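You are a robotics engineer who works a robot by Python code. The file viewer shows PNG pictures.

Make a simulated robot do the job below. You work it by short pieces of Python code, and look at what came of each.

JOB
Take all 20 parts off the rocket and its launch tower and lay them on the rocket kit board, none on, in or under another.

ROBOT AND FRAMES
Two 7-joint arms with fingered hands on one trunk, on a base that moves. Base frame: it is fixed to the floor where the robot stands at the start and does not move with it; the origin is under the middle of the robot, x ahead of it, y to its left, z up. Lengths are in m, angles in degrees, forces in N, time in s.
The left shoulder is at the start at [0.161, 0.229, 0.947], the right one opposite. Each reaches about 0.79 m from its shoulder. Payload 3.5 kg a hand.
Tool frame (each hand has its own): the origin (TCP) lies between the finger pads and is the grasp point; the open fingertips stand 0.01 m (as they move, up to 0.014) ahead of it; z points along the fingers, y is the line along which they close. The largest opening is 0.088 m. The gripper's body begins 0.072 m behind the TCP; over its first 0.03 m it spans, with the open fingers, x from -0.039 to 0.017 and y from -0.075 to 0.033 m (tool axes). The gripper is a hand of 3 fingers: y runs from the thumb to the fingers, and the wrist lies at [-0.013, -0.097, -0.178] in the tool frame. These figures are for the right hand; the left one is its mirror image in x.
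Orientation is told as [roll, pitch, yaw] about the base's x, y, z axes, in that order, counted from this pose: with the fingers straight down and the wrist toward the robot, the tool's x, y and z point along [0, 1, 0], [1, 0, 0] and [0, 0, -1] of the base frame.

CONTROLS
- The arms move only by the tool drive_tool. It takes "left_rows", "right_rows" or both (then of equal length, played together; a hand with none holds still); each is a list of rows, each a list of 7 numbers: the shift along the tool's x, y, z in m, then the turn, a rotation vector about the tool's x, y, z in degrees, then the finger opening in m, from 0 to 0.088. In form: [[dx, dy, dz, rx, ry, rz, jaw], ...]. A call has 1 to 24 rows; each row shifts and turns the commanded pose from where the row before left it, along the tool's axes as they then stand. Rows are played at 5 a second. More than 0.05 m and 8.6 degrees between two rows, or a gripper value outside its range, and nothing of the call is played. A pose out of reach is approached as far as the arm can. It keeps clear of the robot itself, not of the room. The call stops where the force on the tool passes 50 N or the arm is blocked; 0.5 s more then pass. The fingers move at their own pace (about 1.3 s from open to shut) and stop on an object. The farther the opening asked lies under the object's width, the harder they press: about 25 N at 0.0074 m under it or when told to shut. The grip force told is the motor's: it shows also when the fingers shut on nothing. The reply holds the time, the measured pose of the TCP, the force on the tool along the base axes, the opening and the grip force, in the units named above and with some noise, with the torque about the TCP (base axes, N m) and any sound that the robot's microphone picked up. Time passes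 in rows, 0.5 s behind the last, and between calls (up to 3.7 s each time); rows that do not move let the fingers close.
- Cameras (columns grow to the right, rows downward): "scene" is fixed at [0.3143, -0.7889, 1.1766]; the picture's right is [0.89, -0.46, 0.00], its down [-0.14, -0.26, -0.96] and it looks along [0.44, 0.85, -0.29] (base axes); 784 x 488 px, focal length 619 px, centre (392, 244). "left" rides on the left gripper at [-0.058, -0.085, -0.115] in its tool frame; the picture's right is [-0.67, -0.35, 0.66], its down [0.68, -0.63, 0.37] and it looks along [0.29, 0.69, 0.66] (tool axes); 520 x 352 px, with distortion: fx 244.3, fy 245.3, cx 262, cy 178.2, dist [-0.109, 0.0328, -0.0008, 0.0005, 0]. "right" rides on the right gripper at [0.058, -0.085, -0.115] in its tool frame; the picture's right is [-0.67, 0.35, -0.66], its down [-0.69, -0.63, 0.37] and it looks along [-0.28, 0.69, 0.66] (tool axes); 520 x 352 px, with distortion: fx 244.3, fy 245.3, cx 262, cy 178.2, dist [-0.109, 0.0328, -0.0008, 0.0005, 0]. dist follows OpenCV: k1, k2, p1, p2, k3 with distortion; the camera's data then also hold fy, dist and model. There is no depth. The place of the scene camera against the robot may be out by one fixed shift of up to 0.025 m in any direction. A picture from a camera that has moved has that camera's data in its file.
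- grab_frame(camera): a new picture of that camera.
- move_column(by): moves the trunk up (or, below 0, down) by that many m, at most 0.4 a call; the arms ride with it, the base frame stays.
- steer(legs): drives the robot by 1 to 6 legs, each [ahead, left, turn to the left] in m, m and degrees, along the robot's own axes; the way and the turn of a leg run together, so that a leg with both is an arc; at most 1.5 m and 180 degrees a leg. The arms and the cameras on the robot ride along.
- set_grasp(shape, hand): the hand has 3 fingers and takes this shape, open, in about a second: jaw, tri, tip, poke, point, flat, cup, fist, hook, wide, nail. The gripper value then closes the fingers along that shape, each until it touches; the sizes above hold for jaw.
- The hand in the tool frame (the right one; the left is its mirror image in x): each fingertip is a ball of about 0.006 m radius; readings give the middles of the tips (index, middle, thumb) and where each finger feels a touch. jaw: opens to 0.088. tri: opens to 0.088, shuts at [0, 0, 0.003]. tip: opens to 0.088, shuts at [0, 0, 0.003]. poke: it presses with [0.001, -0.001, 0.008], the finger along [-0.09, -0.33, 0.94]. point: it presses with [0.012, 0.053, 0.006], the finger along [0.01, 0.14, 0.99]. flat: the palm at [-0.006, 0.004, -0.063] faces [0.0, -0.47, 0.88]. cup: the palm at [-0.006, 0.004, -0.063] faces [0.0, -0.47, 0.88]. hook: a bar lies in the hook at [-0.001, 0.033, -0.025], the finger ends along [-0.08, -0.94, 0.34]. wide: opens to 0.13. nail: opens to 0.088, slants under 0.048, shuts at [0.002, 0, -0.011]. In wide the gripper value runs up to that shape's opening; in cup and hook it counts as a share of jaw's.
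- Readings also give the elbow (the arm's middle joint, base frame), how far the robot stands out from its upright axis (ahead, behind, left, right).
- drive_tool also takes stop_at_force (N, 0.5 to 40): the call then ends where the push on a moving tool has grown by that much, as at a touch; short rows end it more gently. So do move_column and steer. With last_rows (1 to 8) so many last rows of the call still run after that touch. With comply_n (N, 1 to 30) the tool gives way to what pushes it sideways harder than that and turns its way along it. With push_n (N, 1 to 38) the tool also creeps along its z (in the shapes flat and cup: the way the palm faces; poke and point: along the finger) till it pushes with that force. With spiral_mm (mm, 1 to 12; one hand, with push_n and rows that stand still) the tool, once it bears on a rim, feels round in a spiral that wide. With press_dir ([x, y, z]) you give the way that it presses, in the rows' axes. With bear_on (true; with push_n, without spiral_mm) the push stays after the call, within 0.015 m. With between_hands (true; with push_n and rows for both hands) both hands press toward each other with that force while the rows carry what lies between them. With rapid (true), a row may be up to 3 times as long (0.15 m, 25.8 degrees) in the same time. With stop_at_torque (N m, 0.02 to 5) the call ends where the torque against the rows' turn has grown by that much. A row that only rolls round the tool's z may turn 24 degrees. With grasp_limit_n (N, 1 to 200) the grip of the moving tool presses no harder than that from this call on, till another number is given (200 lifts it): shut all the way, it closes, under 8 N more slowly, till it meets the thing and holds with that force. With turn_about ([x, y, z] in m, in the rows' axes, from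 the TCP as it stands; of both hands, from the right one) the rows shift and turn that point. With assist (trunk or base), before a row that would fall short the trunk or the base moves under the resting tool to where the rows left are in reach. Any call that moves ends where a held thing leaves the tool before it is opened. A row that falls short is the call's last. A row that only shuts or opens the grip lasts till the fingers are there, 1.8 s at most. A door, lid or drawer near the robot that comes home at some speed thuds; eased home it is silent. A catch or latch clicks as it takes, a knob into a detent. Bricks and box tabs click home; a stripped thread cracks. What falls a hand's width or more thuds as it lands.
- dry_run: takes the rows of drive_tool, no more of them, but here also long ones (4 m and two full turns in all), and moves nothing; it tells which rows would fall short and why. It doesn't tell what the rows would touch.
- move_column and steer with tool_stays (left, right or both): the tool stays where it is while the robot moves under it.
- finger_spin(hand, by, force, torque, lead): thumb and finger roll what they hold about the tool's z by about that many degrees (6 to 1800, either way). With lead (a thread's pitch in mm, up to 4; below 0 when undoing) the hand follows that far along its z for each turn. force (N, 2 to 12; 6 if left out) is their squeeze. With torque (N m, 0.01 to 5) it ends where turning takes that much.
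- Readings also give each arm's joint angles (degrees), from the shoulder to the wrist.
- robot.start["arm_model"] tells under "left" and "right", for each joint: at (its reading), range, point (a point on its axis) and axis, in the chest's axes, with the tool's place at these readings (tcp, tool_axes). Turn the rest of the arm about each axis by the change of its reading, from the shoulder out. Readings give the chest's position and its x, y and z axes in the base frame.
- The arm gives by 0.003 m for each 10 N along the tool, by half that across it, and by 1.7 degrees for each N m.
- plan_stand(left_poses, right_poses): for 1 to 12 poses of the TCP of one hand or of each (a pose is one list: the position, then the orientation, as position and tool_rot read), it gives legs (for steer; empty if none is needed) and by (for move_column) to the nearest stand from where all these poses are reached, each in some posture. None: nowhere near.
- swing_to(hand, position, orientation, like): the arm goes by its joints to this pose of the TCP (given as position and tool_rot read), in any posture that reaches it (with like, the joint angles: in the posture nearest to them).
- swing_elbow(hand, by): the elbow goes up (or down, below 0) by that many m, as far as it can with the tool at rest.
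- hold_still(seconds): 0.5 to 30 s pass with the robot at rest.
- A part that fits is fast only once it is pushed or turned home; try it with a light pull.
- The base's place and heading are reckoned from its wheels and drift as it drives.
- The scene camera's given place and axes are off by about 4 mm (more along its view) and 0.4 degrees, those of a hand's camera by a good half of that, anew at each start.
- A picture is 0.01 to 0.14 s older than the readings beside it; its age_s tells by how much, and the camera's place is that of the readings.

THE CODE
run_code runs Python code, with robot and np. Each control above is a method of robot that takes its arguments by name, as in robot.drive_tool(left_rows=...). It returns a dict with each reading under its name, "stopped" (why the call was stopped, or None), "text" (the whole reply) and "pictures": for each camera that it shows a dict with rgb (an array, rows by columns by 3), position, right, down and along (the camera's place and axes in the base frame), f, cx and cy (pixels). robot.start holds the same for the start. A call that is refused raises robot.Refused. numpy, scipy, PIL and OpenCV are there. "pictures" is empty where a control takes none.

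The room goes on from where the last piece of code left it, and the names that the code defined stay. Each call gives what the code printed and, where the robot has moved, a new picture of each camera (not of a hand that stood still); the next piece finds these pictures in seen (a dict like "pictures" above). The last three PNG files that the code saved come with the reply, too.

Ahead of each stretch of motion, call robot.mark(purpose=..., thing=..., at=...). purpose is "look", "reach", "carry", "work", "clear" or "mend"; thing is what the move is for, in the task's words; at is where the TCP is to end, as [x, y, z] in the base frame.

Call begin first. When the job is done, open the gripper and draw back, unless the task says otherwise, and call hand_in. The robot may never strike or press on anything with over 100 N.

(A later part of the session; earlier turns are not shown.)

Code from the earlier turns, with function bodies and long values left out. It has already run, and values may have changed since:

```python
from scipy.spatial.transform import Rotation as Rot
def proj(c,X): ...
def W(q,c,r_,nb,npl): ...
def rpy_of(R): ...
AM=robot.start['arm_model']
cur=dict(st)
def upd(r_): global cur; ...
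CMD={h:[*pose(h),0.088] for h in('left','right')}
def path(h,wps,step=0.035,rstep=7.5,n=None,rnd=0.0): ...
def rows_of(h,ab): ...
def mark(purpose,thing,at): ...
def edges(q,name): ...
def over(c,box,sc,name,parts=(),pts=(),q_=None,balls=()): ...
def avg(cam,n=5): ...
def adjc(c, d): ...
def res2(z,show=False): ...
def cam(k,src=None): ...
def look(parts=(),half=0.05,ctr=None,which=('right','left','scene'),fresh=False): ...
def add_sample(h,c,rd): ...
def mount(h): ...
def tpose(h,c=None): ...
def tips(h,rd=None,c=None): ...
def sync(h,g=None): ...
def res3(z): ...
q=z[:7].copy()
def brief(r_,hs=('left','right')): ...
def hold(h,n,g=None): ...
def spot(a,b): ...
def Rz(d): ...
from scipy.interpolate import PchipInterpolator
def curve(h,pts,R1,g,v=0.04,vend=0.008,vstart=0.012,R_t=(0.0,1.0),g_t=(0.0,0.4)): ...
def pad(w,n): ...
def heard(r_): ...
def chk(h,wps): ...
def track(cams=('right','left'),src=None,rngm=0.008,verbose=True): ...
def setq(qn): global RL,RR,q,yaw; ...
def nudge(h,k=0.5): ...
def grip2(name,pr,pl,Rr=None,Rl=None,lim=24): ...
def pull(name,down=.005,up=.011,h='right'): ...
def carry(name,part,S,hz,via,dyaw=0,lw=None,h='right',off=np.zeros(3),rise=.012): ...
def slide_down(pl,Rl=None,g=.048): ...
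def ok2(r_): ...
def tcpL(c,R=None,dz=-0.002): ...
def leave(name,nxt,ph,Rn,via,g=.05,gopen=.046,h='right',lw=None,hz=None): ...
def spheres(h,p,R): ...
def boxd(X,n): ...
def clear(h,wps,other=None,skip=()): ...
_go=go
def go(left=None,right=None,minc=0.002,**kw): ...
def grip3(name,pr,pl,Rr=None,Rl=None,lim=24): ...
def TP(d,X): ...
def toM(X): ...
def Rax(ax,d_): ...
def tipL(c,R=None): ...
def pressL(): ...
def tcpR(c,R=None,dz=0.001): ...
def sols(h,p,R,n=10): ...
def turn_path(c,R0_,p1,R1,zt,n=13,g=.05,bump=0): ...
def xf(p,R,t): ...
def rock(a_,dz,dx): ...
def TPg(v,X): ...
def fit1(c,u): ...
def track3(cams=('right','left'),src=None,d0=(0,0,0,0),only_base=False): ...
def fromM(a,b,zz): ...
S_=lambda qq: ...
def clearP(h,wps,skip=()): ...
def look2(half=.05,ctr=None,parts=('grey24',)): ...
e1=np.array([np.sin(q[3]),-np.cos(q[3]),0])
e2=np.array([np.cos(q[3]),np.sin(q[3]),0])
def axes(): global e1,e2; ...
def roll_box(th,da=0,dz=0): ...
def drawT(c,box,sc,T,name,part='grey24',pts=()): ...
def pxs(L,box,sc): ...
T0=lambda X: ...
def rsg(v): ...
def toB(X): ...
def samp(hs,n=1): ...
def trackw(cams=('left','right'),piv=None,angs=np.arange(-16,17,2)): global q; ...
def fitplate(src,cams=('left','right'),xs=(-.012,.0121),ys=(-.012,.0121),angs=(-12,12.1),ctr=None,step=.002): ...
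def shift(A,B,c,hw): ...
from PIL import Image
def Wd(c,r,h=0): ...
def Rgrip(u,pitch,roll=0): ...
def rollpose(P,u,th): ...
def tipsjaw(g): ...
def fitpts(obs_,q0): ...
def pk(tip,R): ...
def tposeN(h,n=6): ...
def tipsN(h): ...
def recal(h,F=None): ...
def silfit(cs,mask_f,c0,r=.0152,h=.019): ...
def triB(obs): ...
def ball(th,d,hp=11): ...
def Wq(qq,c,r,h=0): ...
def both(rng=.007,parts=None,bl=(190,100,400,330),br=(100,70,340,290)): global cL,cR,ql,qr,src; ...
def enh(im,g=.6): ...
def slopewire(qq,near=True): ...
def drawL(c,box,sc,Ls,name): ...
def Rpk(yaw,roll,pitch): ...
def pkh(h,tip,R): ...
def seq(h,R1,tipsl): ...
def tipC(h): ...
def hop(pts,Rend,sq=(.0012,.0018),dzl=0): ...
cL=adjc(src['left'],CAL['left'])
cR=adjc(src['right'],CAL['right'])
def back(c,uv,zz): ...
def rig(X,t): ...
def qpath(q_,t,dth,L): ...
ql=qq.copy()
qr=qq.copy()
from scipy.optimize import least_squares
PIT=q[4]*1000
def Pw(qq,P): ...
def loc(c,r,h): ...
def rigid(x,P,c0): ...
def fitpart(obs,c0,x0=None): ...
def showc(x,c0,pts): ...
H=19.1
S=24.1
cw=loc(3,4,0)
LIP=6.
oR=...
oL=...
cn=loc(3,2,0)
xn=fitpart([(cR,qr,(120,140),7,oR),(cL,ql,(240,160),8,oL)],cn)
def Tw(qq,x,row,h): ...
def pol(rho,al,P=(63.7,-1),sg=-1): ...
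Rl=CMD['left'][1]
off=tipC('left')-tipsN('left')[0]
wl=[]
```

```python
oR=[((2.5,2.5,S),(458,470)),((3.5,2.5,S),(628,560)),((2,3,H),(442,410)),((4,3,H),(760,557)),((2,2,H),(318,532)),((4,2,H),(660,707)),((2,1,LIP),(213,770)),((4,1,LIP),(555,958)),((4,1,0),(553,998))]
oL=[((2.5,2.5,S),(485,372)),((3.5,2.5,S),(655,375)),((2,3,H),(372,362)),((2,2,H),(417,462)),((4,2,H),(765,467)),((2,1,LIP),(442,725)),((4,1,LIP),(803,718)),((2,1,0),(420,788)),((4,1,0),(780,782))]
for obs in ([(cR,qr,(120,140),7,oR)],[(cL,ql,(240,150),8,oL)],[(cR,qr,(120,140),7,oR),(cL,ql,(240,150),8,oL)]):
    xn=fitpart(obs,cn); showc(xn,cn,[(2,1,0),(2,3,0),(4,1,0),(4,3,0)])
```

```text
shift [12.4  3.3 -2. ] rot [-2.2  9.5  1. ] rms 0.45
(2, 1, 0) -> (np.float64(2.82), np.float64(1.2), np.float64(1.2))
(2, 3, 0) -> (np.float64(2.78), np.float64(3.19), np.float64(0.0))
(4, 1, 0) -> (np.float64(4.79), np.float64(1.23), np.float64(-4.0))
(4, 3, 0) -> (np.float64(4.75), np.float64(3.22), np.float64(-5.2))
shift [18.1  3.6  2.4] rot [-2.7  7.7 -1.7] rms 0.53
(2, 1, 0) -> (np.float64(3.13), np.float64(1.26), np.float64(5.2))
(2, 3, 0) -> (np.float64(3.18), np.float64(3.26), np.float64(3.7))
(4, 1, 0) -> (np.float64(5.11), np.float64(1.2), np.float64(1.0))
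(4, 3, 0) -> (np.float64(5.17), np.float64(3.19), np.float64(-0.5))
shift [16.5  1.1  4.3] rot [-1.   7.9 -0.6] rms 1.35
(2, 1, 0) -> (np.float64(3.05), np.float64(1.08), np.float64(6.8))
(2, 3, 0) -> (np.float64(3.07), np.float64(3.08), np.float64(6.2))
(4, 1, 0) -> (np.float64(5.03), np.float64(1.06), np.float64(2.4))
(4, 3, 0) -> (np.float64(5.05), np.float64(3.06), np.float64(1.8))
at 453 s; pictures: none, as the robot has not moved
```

```python
Rr=CMD['right'][1]; Rl=CMD['left'][1]
print('right finger dir',toB(Wd(0,0,0)+0.01*(Rr@np.array([-.09,-.33,.94])))*[PIT,PIT,1])
def LW(pts,R=None,qq=None): 
    R=CMD['left'][1] if R is None else R; return [(pkh('left',Tw(ql if qq is None else qq,*p),R),R,0,.0499) for p in pts]
def RW(pts,R=None,qq=None): 
    R=CMD['right'][1] if R is None else R; return [(pkh('right',Tw(qr if qq is None else qq,*p),R),R,0,.0499) for p in pts]
wl=LW([(38,2.03,16),(27,2,15),(18,2,11),(15.8,2,5),(15.8,2,0),(15.8,2,-3)])
hold=[(CMD['right'][0],Rr,0,.0499)]*5
wr=hold+RW([(80,3.98,-2),(80,3.98,4),(79.5,3.95,9),(78,3.9,14),(75,3.85,19),(71,3.8,23),(66,3.8,27),(61,3.8,31),(56,3.8,34)])
wl=pad(wl,len(wr))
print(chk('left',wl),chk('right',wr),clear('right',wr,wl))
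mark('work','white 2x4 brick',wr[-1][0])
r=_go(left=wl,right=wr)
both(rng=.005,parts=('base',),bl=(190,60,420,290))
```

```text
right finger dir [[-5.83615715 -3.78561545 -7.3       ]]
[31, 30, 30, 31, 32, 33, 33, 33, 33, 33, 33, 33, 33, 33] [39, 39, 39, 39, 39, 39, 38, 38, 37, 35, 34, 33, 31, 30] ((np.float64(0.007), 'base', 7, 0), (np.float64(0.101), 'hand', [0, 0], 0))
t 456.9 stopped: None ['left_touch: [[0.0013, 0.0023, 0.0072], -, -]']
  l [0.6877 0.0947 0.8211] [-52.  -11.3  21.1] F [0.3, -1.3, 13.6] M [0.47, 0.43, 0.05] gap 0.0003 grip 0.1 err [-0.4 -1.1  7.5]
  r [0.7288 0.0586 0.8522] [45.1 -0.2 15.9] F [-0.9, -0.3, -0.6] M [-0.01, 0.03, 0.01] gap 0.0001 grip 0.2 err [0.5 3.9 1.2]
track ('right',) [0.  2.5] -0.14 score 17.0 at0 3.6
R tips [[3.45, 3.91, 34.7], [5.82, 3.84, 59.1], [5.03, 3.75, 63.9]]
track ('left',) [ 1.6 -1.4] -0.63 score 19.4 at0 12.3
L tips [[0.91, 1.83, 4.8], [-1.39, 1.04, 23.2], [-0.67, 1.03, 28.7]] drift [13.6  7. ] 4.1
at 457 s; pictures: scene, right, left, b.png, a.png
```

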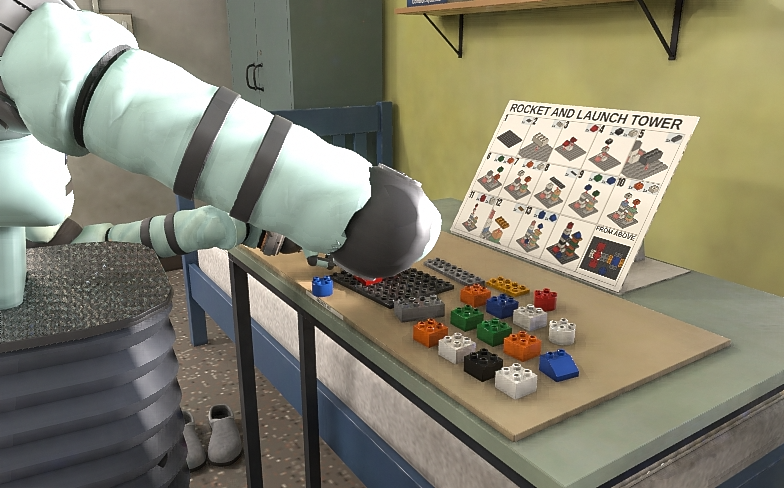

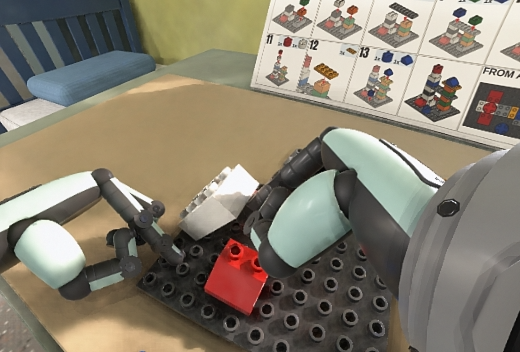

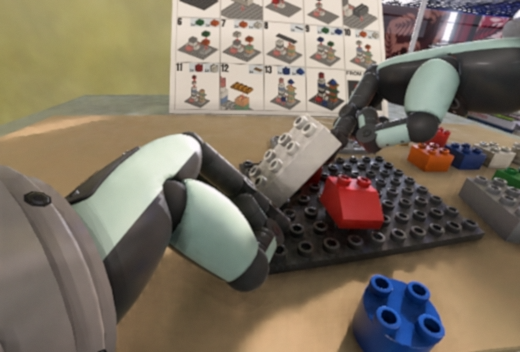

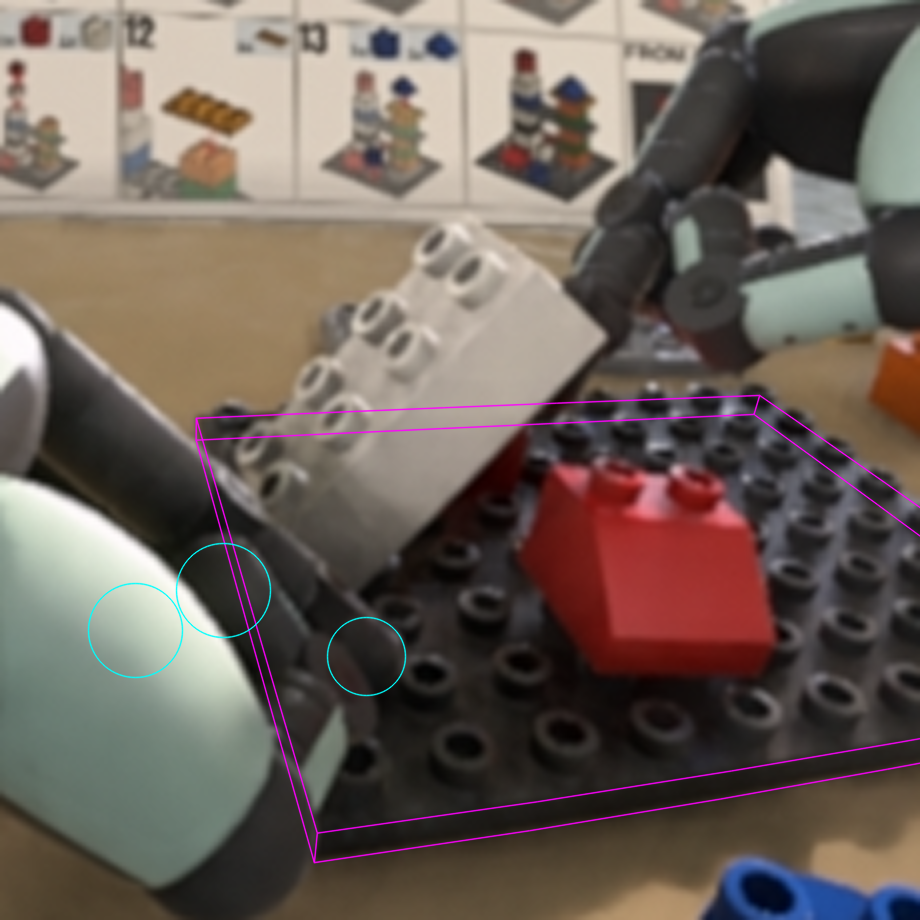

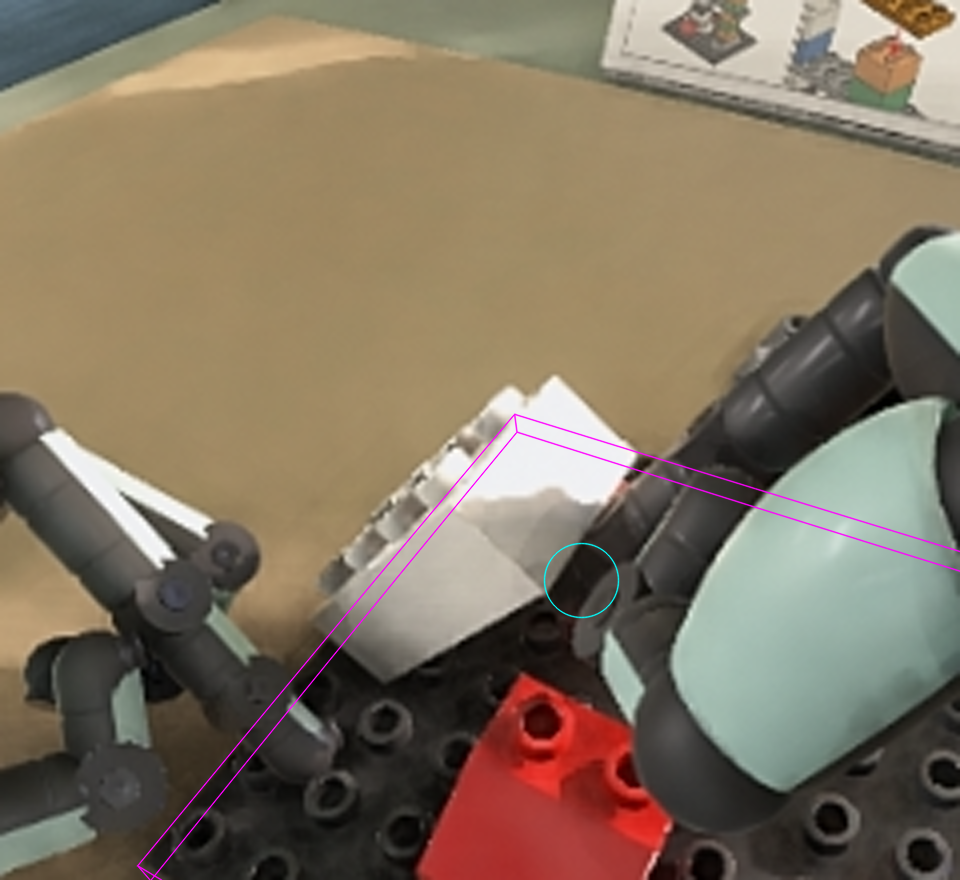

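```python
oL=[((4.5,3.5,S),(470,272)),((3.5,3.5,S),(403,347)),((2.5,3.5,S),(338,420)),((1.5,3.5,S),(275,490)),((4.5,4.5,S),(435,245)),((3.5,4.5,S),(372,315)),((2.5,4.5,S),(313,380)),((1.5,4.5,S),(252,447)),((5,3,0),(607,335)),((1,3,0),(355,592))]
oR=[((1,3,0),(386,680)),((1,3,H),(315,625)),((5,3,H),(455,510)),((5,5,H),(555,376)),((5,3,0),(545,593)),((5,5,0),(640,452))]
xw=fitpart([(cR,qr,(100,70),4,oR),(cL,ql,(190,60),4,oL)],cw,np.array([-10,0,20,0,-.7,0])); showc(xw,cw,[(1,3,0),(1,5,0),(5,3,0),(5,5,0),(1,4,H),(5,4,H)])
print(cur['right_fingertips'])
over(cR,(150,150,280,270),8,'/tmp/a.png')
```

```text
shift [-9.6  0.9 23.9] rot [  1.4 -50.9   0.8] rms 1.13
(1, 3, 0) -> (np.float64(1.15), np.float64(3.05), np.float64(-0.8))
(1, 5, 0) -> (np.float64(1.11), np.float64(5.05), np.float64(-0.3))
(5, 3, 0) -> (np.float64(3.67), np.float64(3.06), np.float64(48.2))
(5, 5, 0) -> (np.float64(3.63), np.float64(5.06), np.float64(48.6))
(1, 4, 19.1) -> (np.float64(0.19), np.float64(4.02), np.float64(11.5))
(5, 4, 19.1) -> (np.float64(2.71), np.float64(4.03), np.float64(60.4))
[[0.0018, 0.0011, 0.0033], [-0.0071, -0.0029, -0.0402], [0.0051, -0.0033, -0.0347]]
at 457 s; pictures: a.png
```

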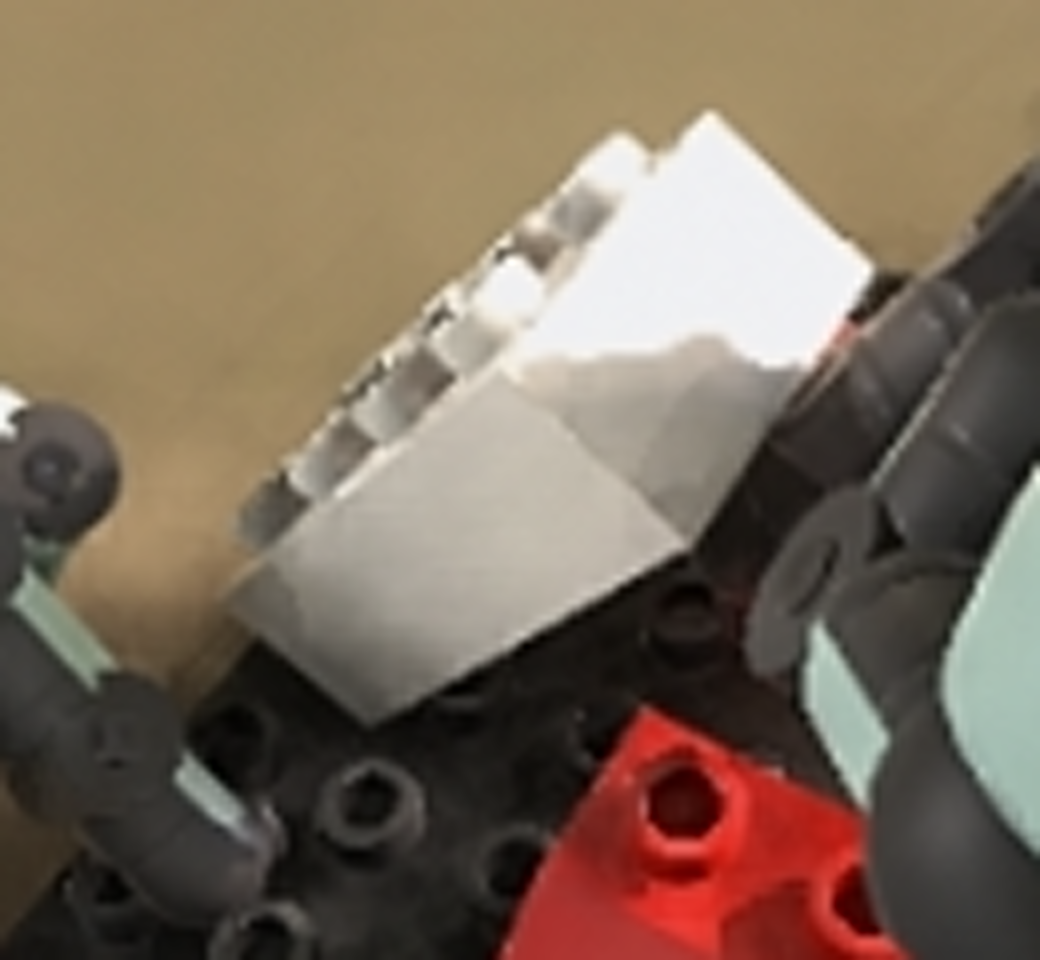

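```python
a=over(cR,(0,140,200,320),5,None); b=over(cL,(120,120,320,300),5,None)
Image.fromarray(a).save('/tmp/a.png'); Image.fromarray(b).save('/tmp/b.png')
over(cL,(320,40,520,180),5,'/tmp/c.png');
```

```text
at 457 s; pictures: a.png, b.png, c.png
```

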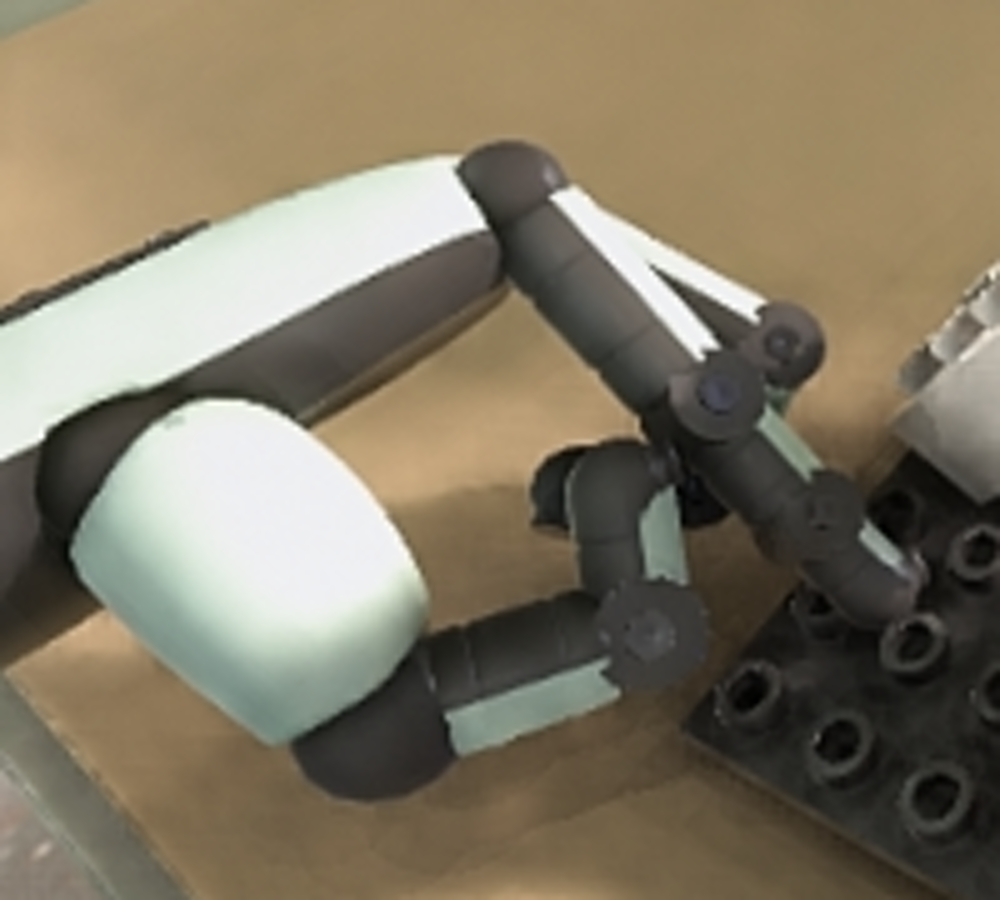

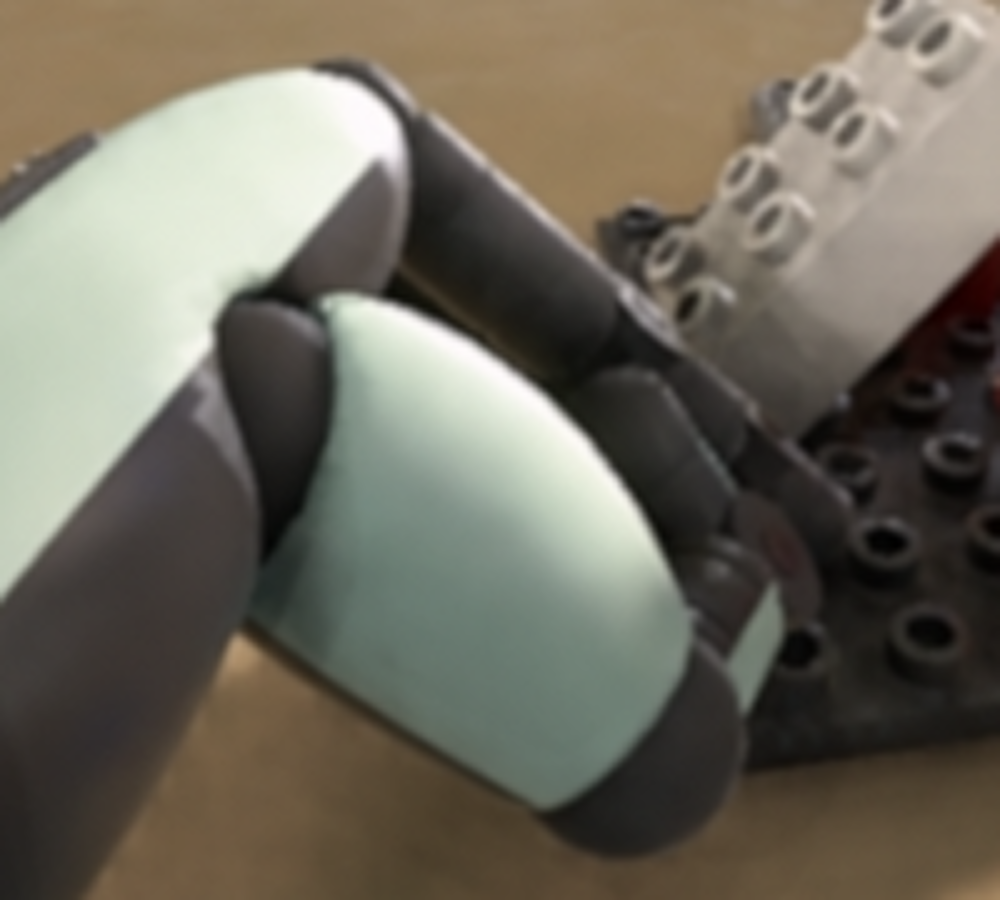

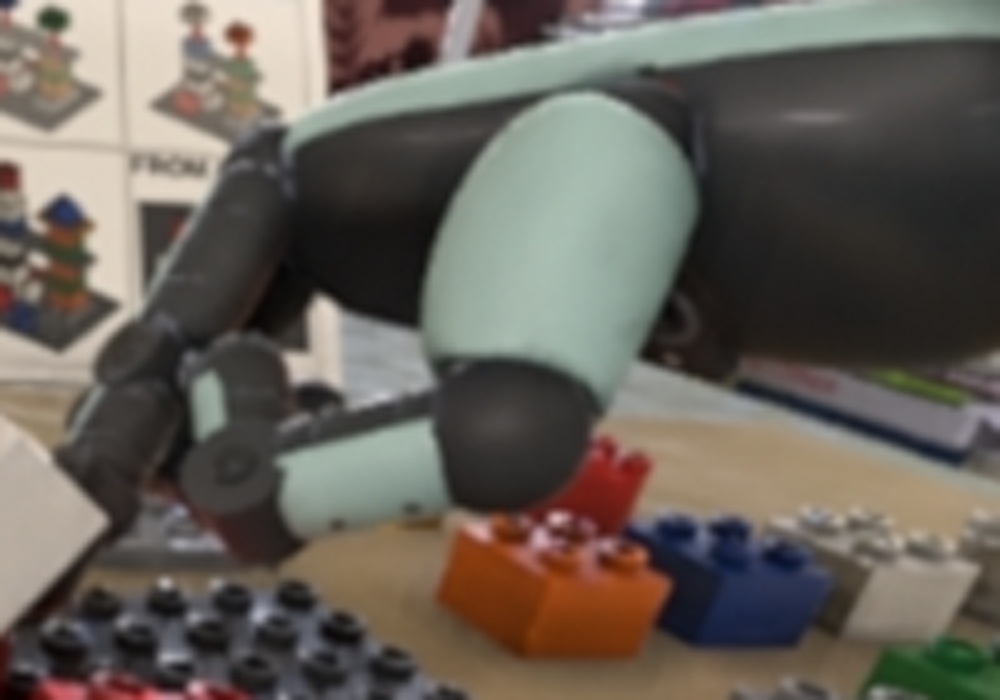

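```python
pL,RL_=tposeN('left'); pR,RR_=tposeN('right'); Mx=np.array([-1,1,1])
def tri3(a=None,b=None,c=None):
    def res(x):
        o=[]
        if a: o.append(proj(cR,pL+RL_@(x*Mx))[0]-((np.array(a)+.5)/5-.5+(0,140)))
        if b: o.append(proj(cL,pL+RL_@(x*Mx))[0]-((np.array(b)+.5)/5-.5+(120,120)))
        if c: o.append(proj(cL,pR+RR_@x)[0]-((np.array(c)+.5)/5-.5+(320,40)))
        return np.concatenate(o)
    m=least_squares(res,[0,0,-.04]); return (m.x*1e3).round(1),np.abs(m.fun).max().round(1), (((pL+RL_@(m.x*Mx))-cR['position'])@cR['along']/244*1e3/5).round(3)
print('thumb mcp',tri3((375,735),None,(515,440)),tri3((375,735),(640,760),(515,440)))
print('thumb ip disc',tri3((648,632),(780,545),(228,465)))
print('index pip disc',tri3((714,393),(648,315),(128,352)))
print('index mcp',tri3((510,180),None,(262,165)))
print('index dip',tri3((822,510),(765,415),None))
```

```text
thumb mcp (array([ -3.1, -38. , -47.2]), np.float64(1.4), np.float64(0.108)) (array([  0.4, -39.2, -45.8]), np.float64(3.0), np.float64(0.106))
thumb ip disc (array([  8.9, -18.2, -24.5]), np.float64(2.1), np.float64(0.116))
index pip disc (array([ 11. ,  11.3, -31.6]), np.float64(1.5), np.float64(0.127))
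index mcp (array([  8.1,  25.5, -68.8]), np.float64(0.7), np.float64(0.125))
index dip (array([ 10. ,   4.6, -13. ]), np.float64(0.1), np.float64(0.129))
at 457 s; pictures: none, as the robot has not moved
```

```python
PSPH=[((2,1,3),5.5),((4,5,-13),7),((5,11,-31),7.5),((6,25,-68),9),((-12,27,-28),7.5),((-10,10,-27),7),((-7,-3,-40),6),((5,-3,-35),6.5),((2,-18,-25),9),((-2,-38,-47),9.5),((0,-35,-85),15),((-5,0,-85),22),((-12,-50,-120),34)]
def psph(h,p,R): return np.array([p+R@(np.array(c)*1e-3*(1 if h=='right' else Mx)) for c,r in PSPH]),np.array([r for c,r in PSPH])*1e-3
def boxclear(h,wps,lo,hi,qq=None,skip=(0,)):
    qq=ql if qq is None else qq; a=np.array([np.sin(qq[3]),-np.cos(qq[3]),0]); b=np.array([np.cos(qq[3]),np.sin(qq[3]),0]); best=(99,)
    for i,w in enumerate(wps):
        X,r=psph(h,w[0],w[1]); D=X-W(qq,0,0,0,0); L=np.c_[D@a,D@b,D[:,2]]*1e3
        d=np.linalg.norm(np.maximum(0,np.maximum(np.array(lo)-L,L-np.array(hi))),axis=1)-r*1e3; d[list(skip)]=99
        if d.min()<best[0]: best=(float(round(d.min(),1)),int(d.argmin()),i)
    return best
RN=([48,16,0],[80,49,31]); RF=([31.5,79,0],[63,110,24])
wl=LW([(14.5,1.9,3),(12,1.95,12),(4,2.2,24),(-2,2.7,38),(-1,3.3,50),(5,3.8,57),(13,4.05,60),(19,4.05,58.5)])
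wr=RW([(56,3.8,34)]*2+[(55,3.8,32.7),(53.7,3.8,31),(52.4,3.8,29.3),(51.1,3.8,27.7),(50,3.8,26.3),(50,3.8,26.3)],qq=qr)
# keep the right's current command offset
d=CMD['right'][0]-wr[0][0]; print(d*1e3); wr=[(w[0]+d,)+w[1:] for w in wr]
print(chk('left',wl),chk('right',wr),boxclear('right',wr,*RN),boxclear('right',wr,*RF))
mark('reach','white 2x4 brick',wl[-1][0])
r=_go(left=wl,right=wr)
both(rng=.005,parts=('base',),bl=(190,110,420,340))
```

```text
[-0.10310508 -2.47255714  0.        ]
[32, 30, 28, 27, 27, 28, 29, 29] [30, 30, 30, 30, 30, 29, 29, 29] (6.0, 8, 7) (12.9, 1, 6)
t 459.6 stopped: None []
  l [0.7215 0.0979 0.8751] [-51.2 -10.8  21. ] F [1.0, -0.2, 0.7] M [-0.03, 0.03, 0.02] gap 0.0003 grip 0.1 err [-1.1 -0.2  0. ]
  r [0.7284 0.062  0.8456] [45.1 -0.2 15.9] F [0.1, -0.9, 0.1] M [-0.01, 0.0, 0.0] gap 0.0001 grip 0.0 err [1.2 1.4 2.3]
track ('right',) [-0.1 -0.3] -0.72 score 17.4 at0 16.9
R tips [[3.22, 3.91, 28.2], [5.59, 3.87, 52.6], [4.8, 3.77, 57.3]]
track ('left',) [-1.1  2.2] -0.27 score 17.1 at0 3.0
L tips [[1.31, 4.03, 58.0], [-1.0, 3.2, 77.8], [-0.27, 3.2, 83.1]] drift [12.6  9.2] 3.8
at 460 s; pictures: scene, right, left, b.png, a.png
```

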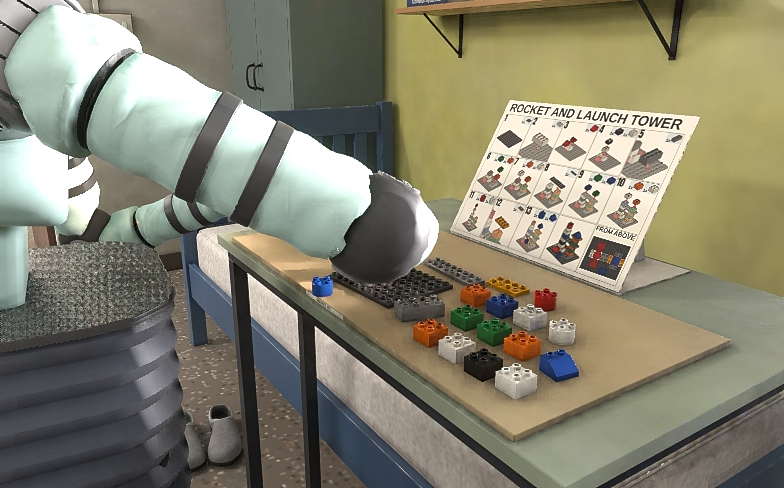

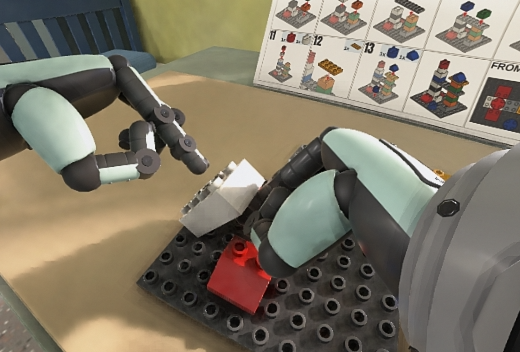

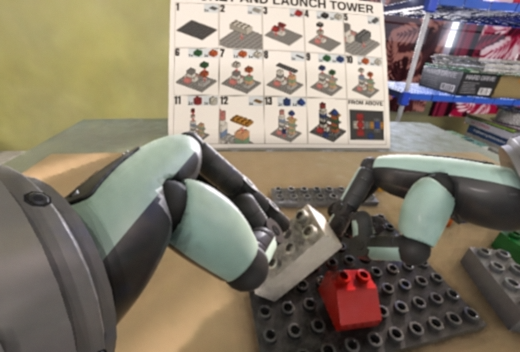

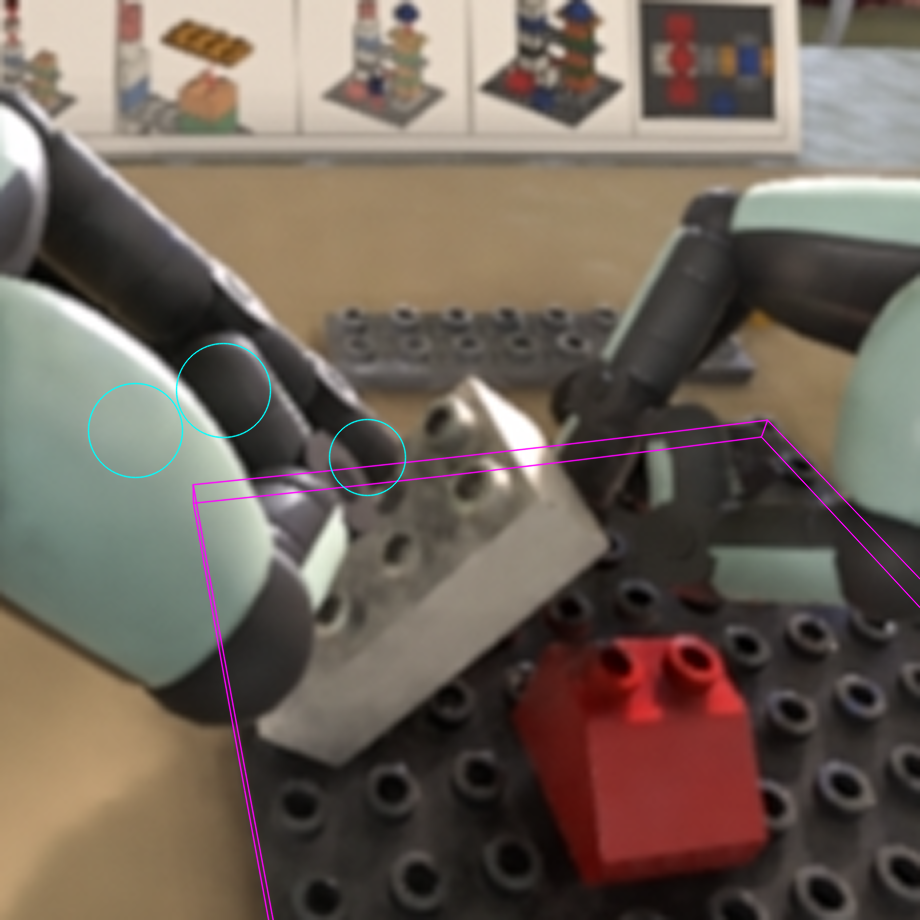

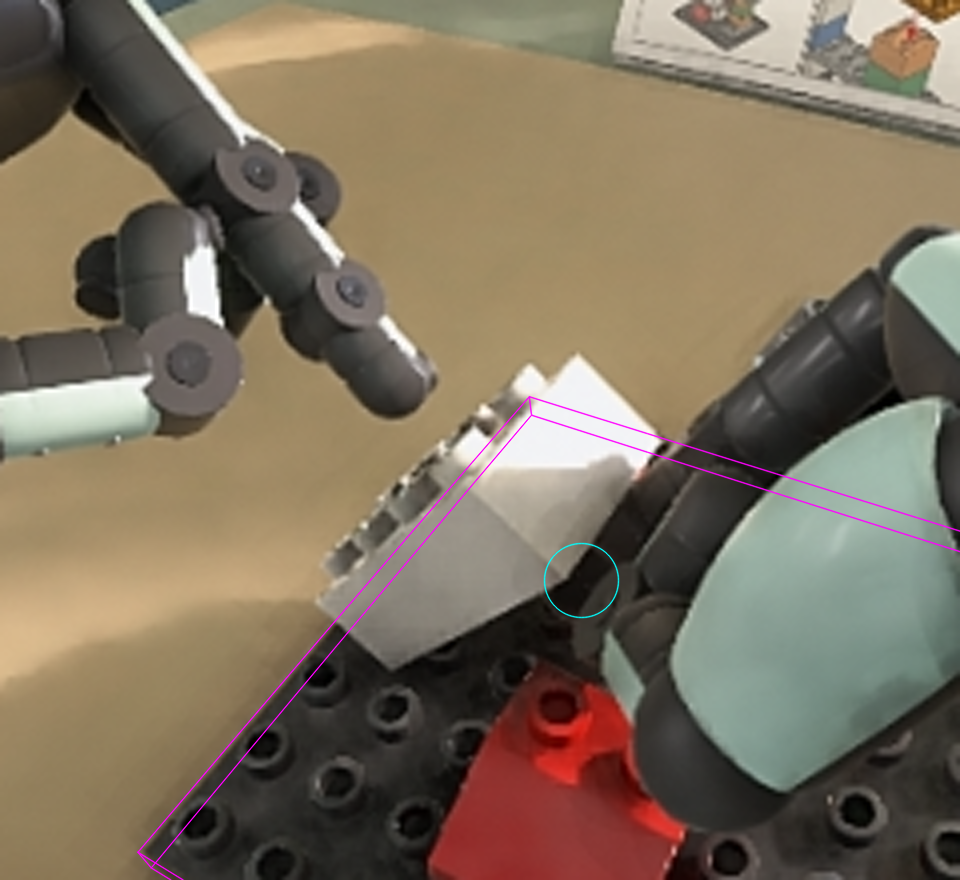

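```python
oL=[((4.5,3.5,S),(467,485)),((3.5,3.5,S),(397,549)),((2.5,3.5,S),(328,612)),((4.5,4.5,S),(441,418)),((5,3,0),(609,543)),((1,3,0),(338,767)),((1,3,H),(257,732)),((5,5,H),(471,376)),((5,3,H),(538,499))]
oR=[((1,3,0),(392,668)),((1,3,H),(316,603)),((5,3,H),(465,485)),((5,5,H),(578,354)),((5,3,0),(563,578)),((5,5,0),(662,438))]
xw=fitpart([(cR,qr,(100,70),4,oR),(cL,ql,(190,110),4,oL)],cw,xw); showc(xw,cw,[(1,3,0),(1,5,0),(5,3,0),(5,5,0),(4,4,H+5)])
xwl=fitpart([(cL,ql,(190,110),4,oL)],cw,xw); showc(xwl,cw,[(1,3,0),(4,4,H+5)])
tl=triB([(cR,qr,(395,378),4,(100,70)),(cL,ql,(366,456),4,(190,110))]); print('left tip tri',tl)
def inbrick(x,c0,P): return ((np.array(P)-c0-x[:3])@Rot.from_rotvec(x[3:6]).as_matrix()+c0)/[PIT,PIT,1]
print('L tip in brick',inbrick(xw,cw,loc(*tl[0])).round(2),inbrick(xw,cw,loc(1.31,4.03,58)).round(2),'R tip',inbrick(xw,cw,loc(3.22,3.91,28.2)).round(2))
```

```text
shift [-10.1   0.5  23.8] rot [  0.2 -49.4  -1. ] rms 0.78
(1, 3, 0) -> (np.float64(1.05), np.float64(3.06), np.float64(-0.3))
(1, 5, 0) -> (np.float64(1.08), np.float64(5.06), np.float64(0.0))
(5, 3, 0) -> (np.float64(3.65), np.float64(3.0), np.float64(47.6))
(5, 5, 0) -> (np.float64(3.68), np.float64(4.99), np.float64(47.9))
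(4, 4, 24.1) -> (np.float64(1.85), np.float64(4.02), np.float64(51.5))
shift [-9.7  1.6 22.8] rot [  0.2 -48.8  -0.6] rms 0.79
(1, 3, 0) -> (np.float64(1.06), np.float64(3.13), np.float64(-1.0))
(4, 4, 24.1) -> (np.float64(1.89), np.float64(4.1), np.float64(50.5))
left tip tri (array([ 1.28,  3.98, 58.82]), np.float64(0.1))
L tip in brick [ 3.98  3.96 35.73] [ 3.96  4.01 34.84] R tip [ 3.77  3.9  -7.43]
at 460 s; pictures: none, as the robot has not moved
```

```python
th=np.radians(49.4); uB=e1*np.cos(th)+np.array([0,0,np.sin(th)]); nB=-e1*np.sin(th)+np.array([0,0,np.cos(th)]); up=np.array([0,0,1.])
def rel(h,ds):
    p,R=CMD[h][0],CMD[h][1]; return [(p+np.array(d)*1e-3,R,0,.0499) for d in ds]
dl=[-5*nB,-9*nB,-12*nB,-14*nB,-15*nB]; dr=[-1*uB,-2*uB+.5*nB,-2.5*uB+1*nB,-2.5*uB+1.5*nB,-2.5*uB+1.5*nB]
lift=[3*up-2*e1,7*up-5*e1,11*up-8*e1,14*up-11*e1]
wl=rel('left',dl+[dl[-1]+d for d in lift]); wr=rel('right',dr+[dr[-1]+d for d in lift])
print(chk('left',wl),chk('right',wr),boxclear('right',wr,*RN))
mark('work','white 2x4 brick',wl[-1][0])
r=_go(left=wl,right=wr)
both(rng=.004,parts=('base',),bl=(190,110,420,340))
```

```text
[30, 30, 31, 31, 31, 30, 30, 29, 28] [28, 28, 28, 28, 28, 27, 27, 26, 26] (4.7, 8, 2)
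Traceback (most recent call last):
  File "code245", line 9, in <module>
    r=_go(left=wl,right=wr)
  File "code12", line 33, in go
    rows={h:rows_of(h,a) for h,a in ab.items()}
            ~~~~~~~^^^^^
  File "code12", line 23, in rows_of
    for p1,R1,g in ab: rows.append(rel(p,R,p1,R1,min(max(g,0),0.088))); p,R=p1,R1
                                   ~~~^^^^^^^^^^^^^^^^^^^^^^^^^^^^^^^
TypeError: rel() takes 2 positional arguments but 5 were given
at 460 s; pictures: none, as the robot has not moved
```

```python
import linecache
# names that I rebound in this context
def rel(p0,R0_,p1,R1,g):
    return [float(x) for x in np.r_[R0_.T@(np.array(p1)-p0),Rot.from_matrix(R0_.T@R1).as_rotvec(degrees=True),g]]
def offs(h,ds):
    p,R=CMD[h][0],CMD[h][1]; return [(p+np.array(d)*1e-3,R,0,.0499) for d in ds]
import types,dis
def gl(co):
    o={i.argval for i in dis.get_instructions(co) if i.opname=='LOAD_GLOBAL'}
    for c_ in co.co_consts:
        if isinstance(c_,types.CodeType): o|=gl(c_)
    return o
bad={n:gl(f.__code__)&{'H','S','up','s','off','hold','offs'} for n,f in list(globals().items()) if isinstance(f,types.FunctionType) and f.__code__.co_filename.startswith('code')}
bad={k:v for k,v in bad.items() if v}; print(bad)
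assert not set(bad)&{'_go','go','path','rows_of','brief','tpose','both','track','chk','ik','fk','upd','sync','rpy_of'}
print(np.abs(np.array(rows_of('left',path('left',wl)))).max(0).round(4),np.abs(np.array(rows_of('right',path('right',wr)))).max(0).round(4))
mark('work','white 2x4 brick',wl[-1][0])
r=_go(left=wl,right=wr)
both(rng=.004,parts=('base',),bl=(190,110,420,340))
```

```text
{'res': {'off'}, 'res2': {'off'}}
[0.0011 0.0013 0.0048 0.     0.     0.     0.    ] [0.0049 0.0003 0.001  0.     0.     0.     0.    ]
t 461.8 stopped: None ['left_touch: [[-0.0041, 0.0026, 0.0083], -, -]', 'right_touch: [[0.0074, 0.0074, -0.0138], -, -]']
  l [0.7208 0.0986 0.8782] [-51.3 -10.8  21. ] F [0.0, 2.9, 0.8] M [-0.01, -0.03, 0.05] gap 0.0003 grip 0.0 err [-1.9  0.9 -1.1]
  r [0.7251 0.0739 0.8579] [45.1 -0.1 15.8] F [0.5, -3.9, -1.3] M [0.0, 0.03, -0.03] gap 0.0001 grip 0.1 err [ 0.6 -0.2  1.5]
track ('right',) [-0.9 -0.8] -0.42 score 17.6 at0 16.4
R tips [[2.4, 3.9, 40.4], [4.77, 3.87, 64.9], [3.98, 3.77, 69.6]]
track ('left',) [-1.1  0.7] 0.19 score 19.3 at0 18.3
L tips [[1.35, 4.08, 61.4], [-1.01, 3.25, 80.8], [-0.28, 3.25, 86.2]] drift [11.5  9.9] 4.0
at 462 s; pictures: scene, right, left, b.png, a.png
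```

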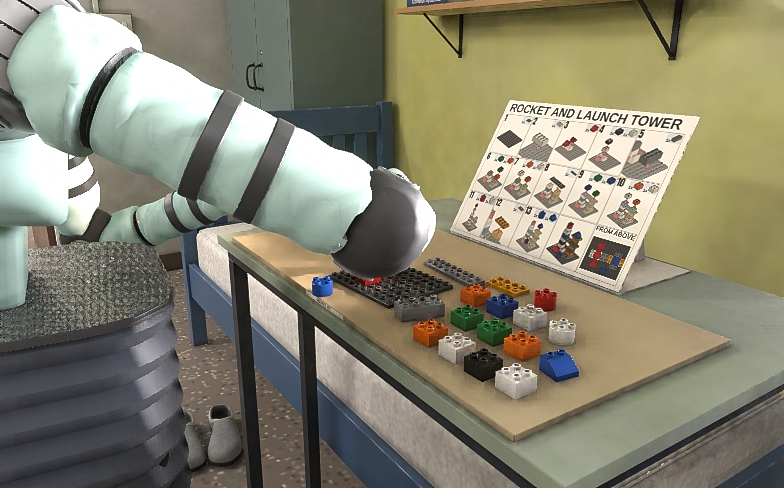

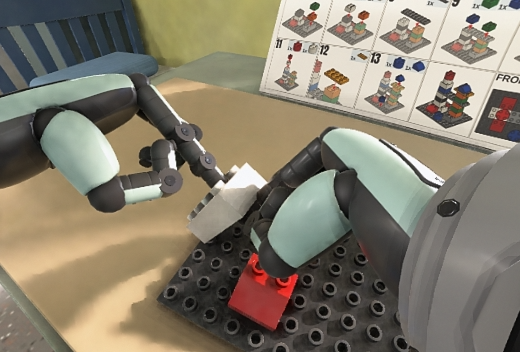

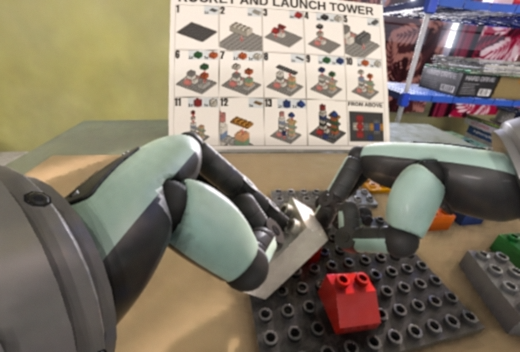

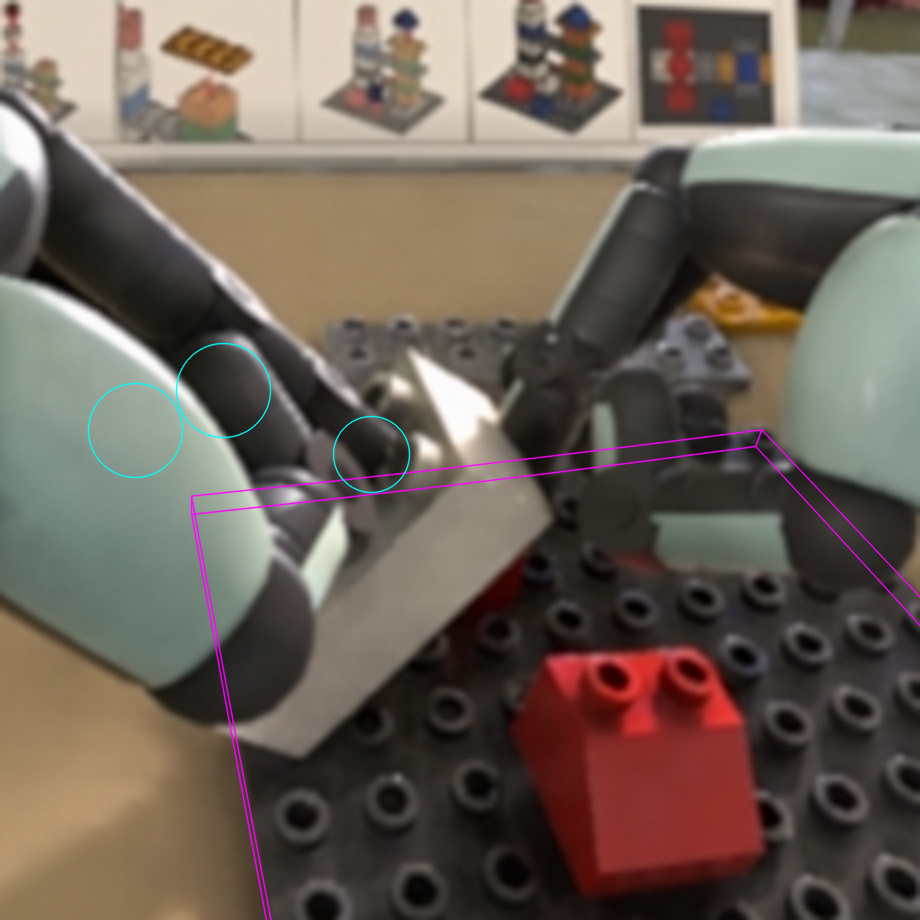

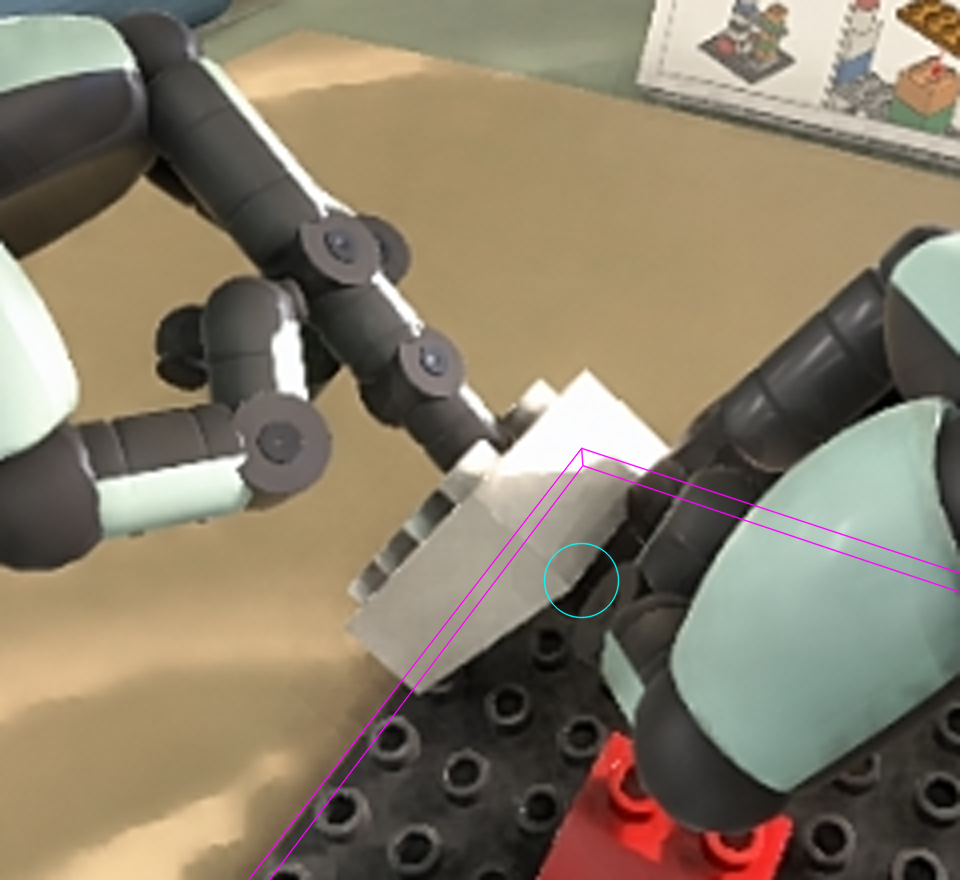

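```python
oL=[((5,3,0),(553,519)),((1,3,0),(302,758)),((1,3,H),(215,727)),((5,5,H),(408,348)),((5,3,H),(472,470))]
oR=[((1,3,0),(420,695)),((1,3,H),(347,627)),((5,3,H),(486,492)),((5,5,H),(587,369)),((5,3,0),(574,586)),((5,5,0),(669,455))]
xw=fitpart([(cR,qr,(100,70),4,oR),(cL,ql,(190,110),4,oL)],cw,xw); showc(xw,cw,[(1,3,0),(1,5,0),(5,3,0),(5,5,0),(4,4,H+5)])
print('L tip in brick',inbrick(xw,cw,loc(1.35,4.08,61.4)).round(2),'R tip',inbrick(xw,cw,loc(2.4,3.9,40.4)).round(2))
for dn in (0,20):
    ds=[-e1*x+e2*dn*x/130 for x in (20,40,60,80,100,120,140)]
    print(chk('left',offs('left',ds)),chk('right',offs('right',ds)),chk('right',offs('right',[d-up*38+e1*25 for d in ds])))
print(cur['right_joint angles'],AM['right']['range'])
```

```text
shift [-19.    0.5  32.8] rot [ -1.8 -54.4  -1.2] rms 1.24
(1, 3, 0) -> (np.float64(0.6), np.float64(3.04), np.float64(7.5))
(1, 5, 0) -> (np.float64(0.66), np.float64(5.04), np.float64(6.9))
(5, 3, 0) -> (np.float64(2.93), np.float64(3.02), np.float64(58.8))
(5, 5, 0) -> (np.float64(2.99), np.float64(5.02), np.float64(58.2))
(4, 4, 24.1) -> (np.float64(1.14), np.float64(4.08), np.float64(59.7))
L tip in brick [ 4.21  4.01 22.36] R tip [ 3.74  3.88 -3.41]
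[27, 26, 26, 25, 25, 25, 26] [22, 19, 17, 15, 13, 11, 10] [28, 24, 21, 18, 16, 14, 12]
[28, 27, 27, 28, 28, 29, 30] [23, 21, 20, 19, 18, 18, 18] [29, 26, 24, 22, 21, 20, 20]
[61.6, 33.8, -68.5, 90.4, -140.1, 32.5, -112.1] [[-66.0, 170.0], [-23.0, 147.0], [-147.0, 147.0], [2.0, 144.0], [-164.0, 164.0], [-164.0, 164.0], [-172.0, 172.0]]
at 462 s; pictures: none, as the robot has not moved
```

```python
def ease(n): t=np.arange(1,n+1)/n; return t*t*(3-2*t)
def spl(pts,n):
    P_=np.array(pts,float); s_=np.r_[0,np.cumsum(np.linalg.norm(np.diff(P_,axis=0),axis=1))]; return PchipInterpolator(s_,P_)(ease(n)*s_[-1])
ds=[-e1*a+e2*b+up*c for a,b,c in spl([(0,0,0),(12,1,4),(40,5,5),(150,22,0),(176,25,-6),(180,25,-13)],15)]
wl=offs('left',[d-nB*.7 for d in ds]); wr=offs('right',ds)
print(chk('left',wl),chk('right',wr),boxclear('right',wr,*RN),boxclear('right',wr,*RF),chk('right',offs('right',[ds[-1]+e1*a-up*b for a,b in((15,0),(25,15),(45,27))])))
print(wl[-1][0],wr[-1][0])
mark('carry','white 2x4 brick',wr[-1][0])
r=_go(left=wl,right=wr)
look(half=.07,ctr=tipsN('right')[0])
```

```text
[28, 27, 27, 27, 26, 27, 27, 28, 28, 29, 30, 32, 33, 34, 34] [25, 24, 23, 22, 20, 19, 18, 18, 18, 18, 19, 20, 21, 21, 21] (20.0, 8, 0) (20.9, 4, 0) [20, 21, 22]
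[0.7120152  0.27859486 0.86586878] [0.7137243  0.25550686 0.84335566]
t 465.3 stopped: None ['left_touch: [[-0.0035, -0.0001, 0.0073], -, -]', 'right_touch: [[0.0073, 0.0098, -0.0151], -, -]']
  l [0.7104 0.2788 0.8657] [-51.5 -10.7  21. ] F [-0.4, 2.5, 1.3] M [-0.01, -0.04, -0.04] gap 0.0003 grip 0.0 err [-1.6  0.2 -0.2]
  r [0.7164 0.2573 0.8417] [45.  -0.1 15.9] F [1.1, -2.4, -2.7] M [0.03, -0.01, -0.01] gap 0.0001 grip 0.1 err [ 2.7  1.8 -1.6]
at 465 s; pictures: scene, right, left, a.png
```

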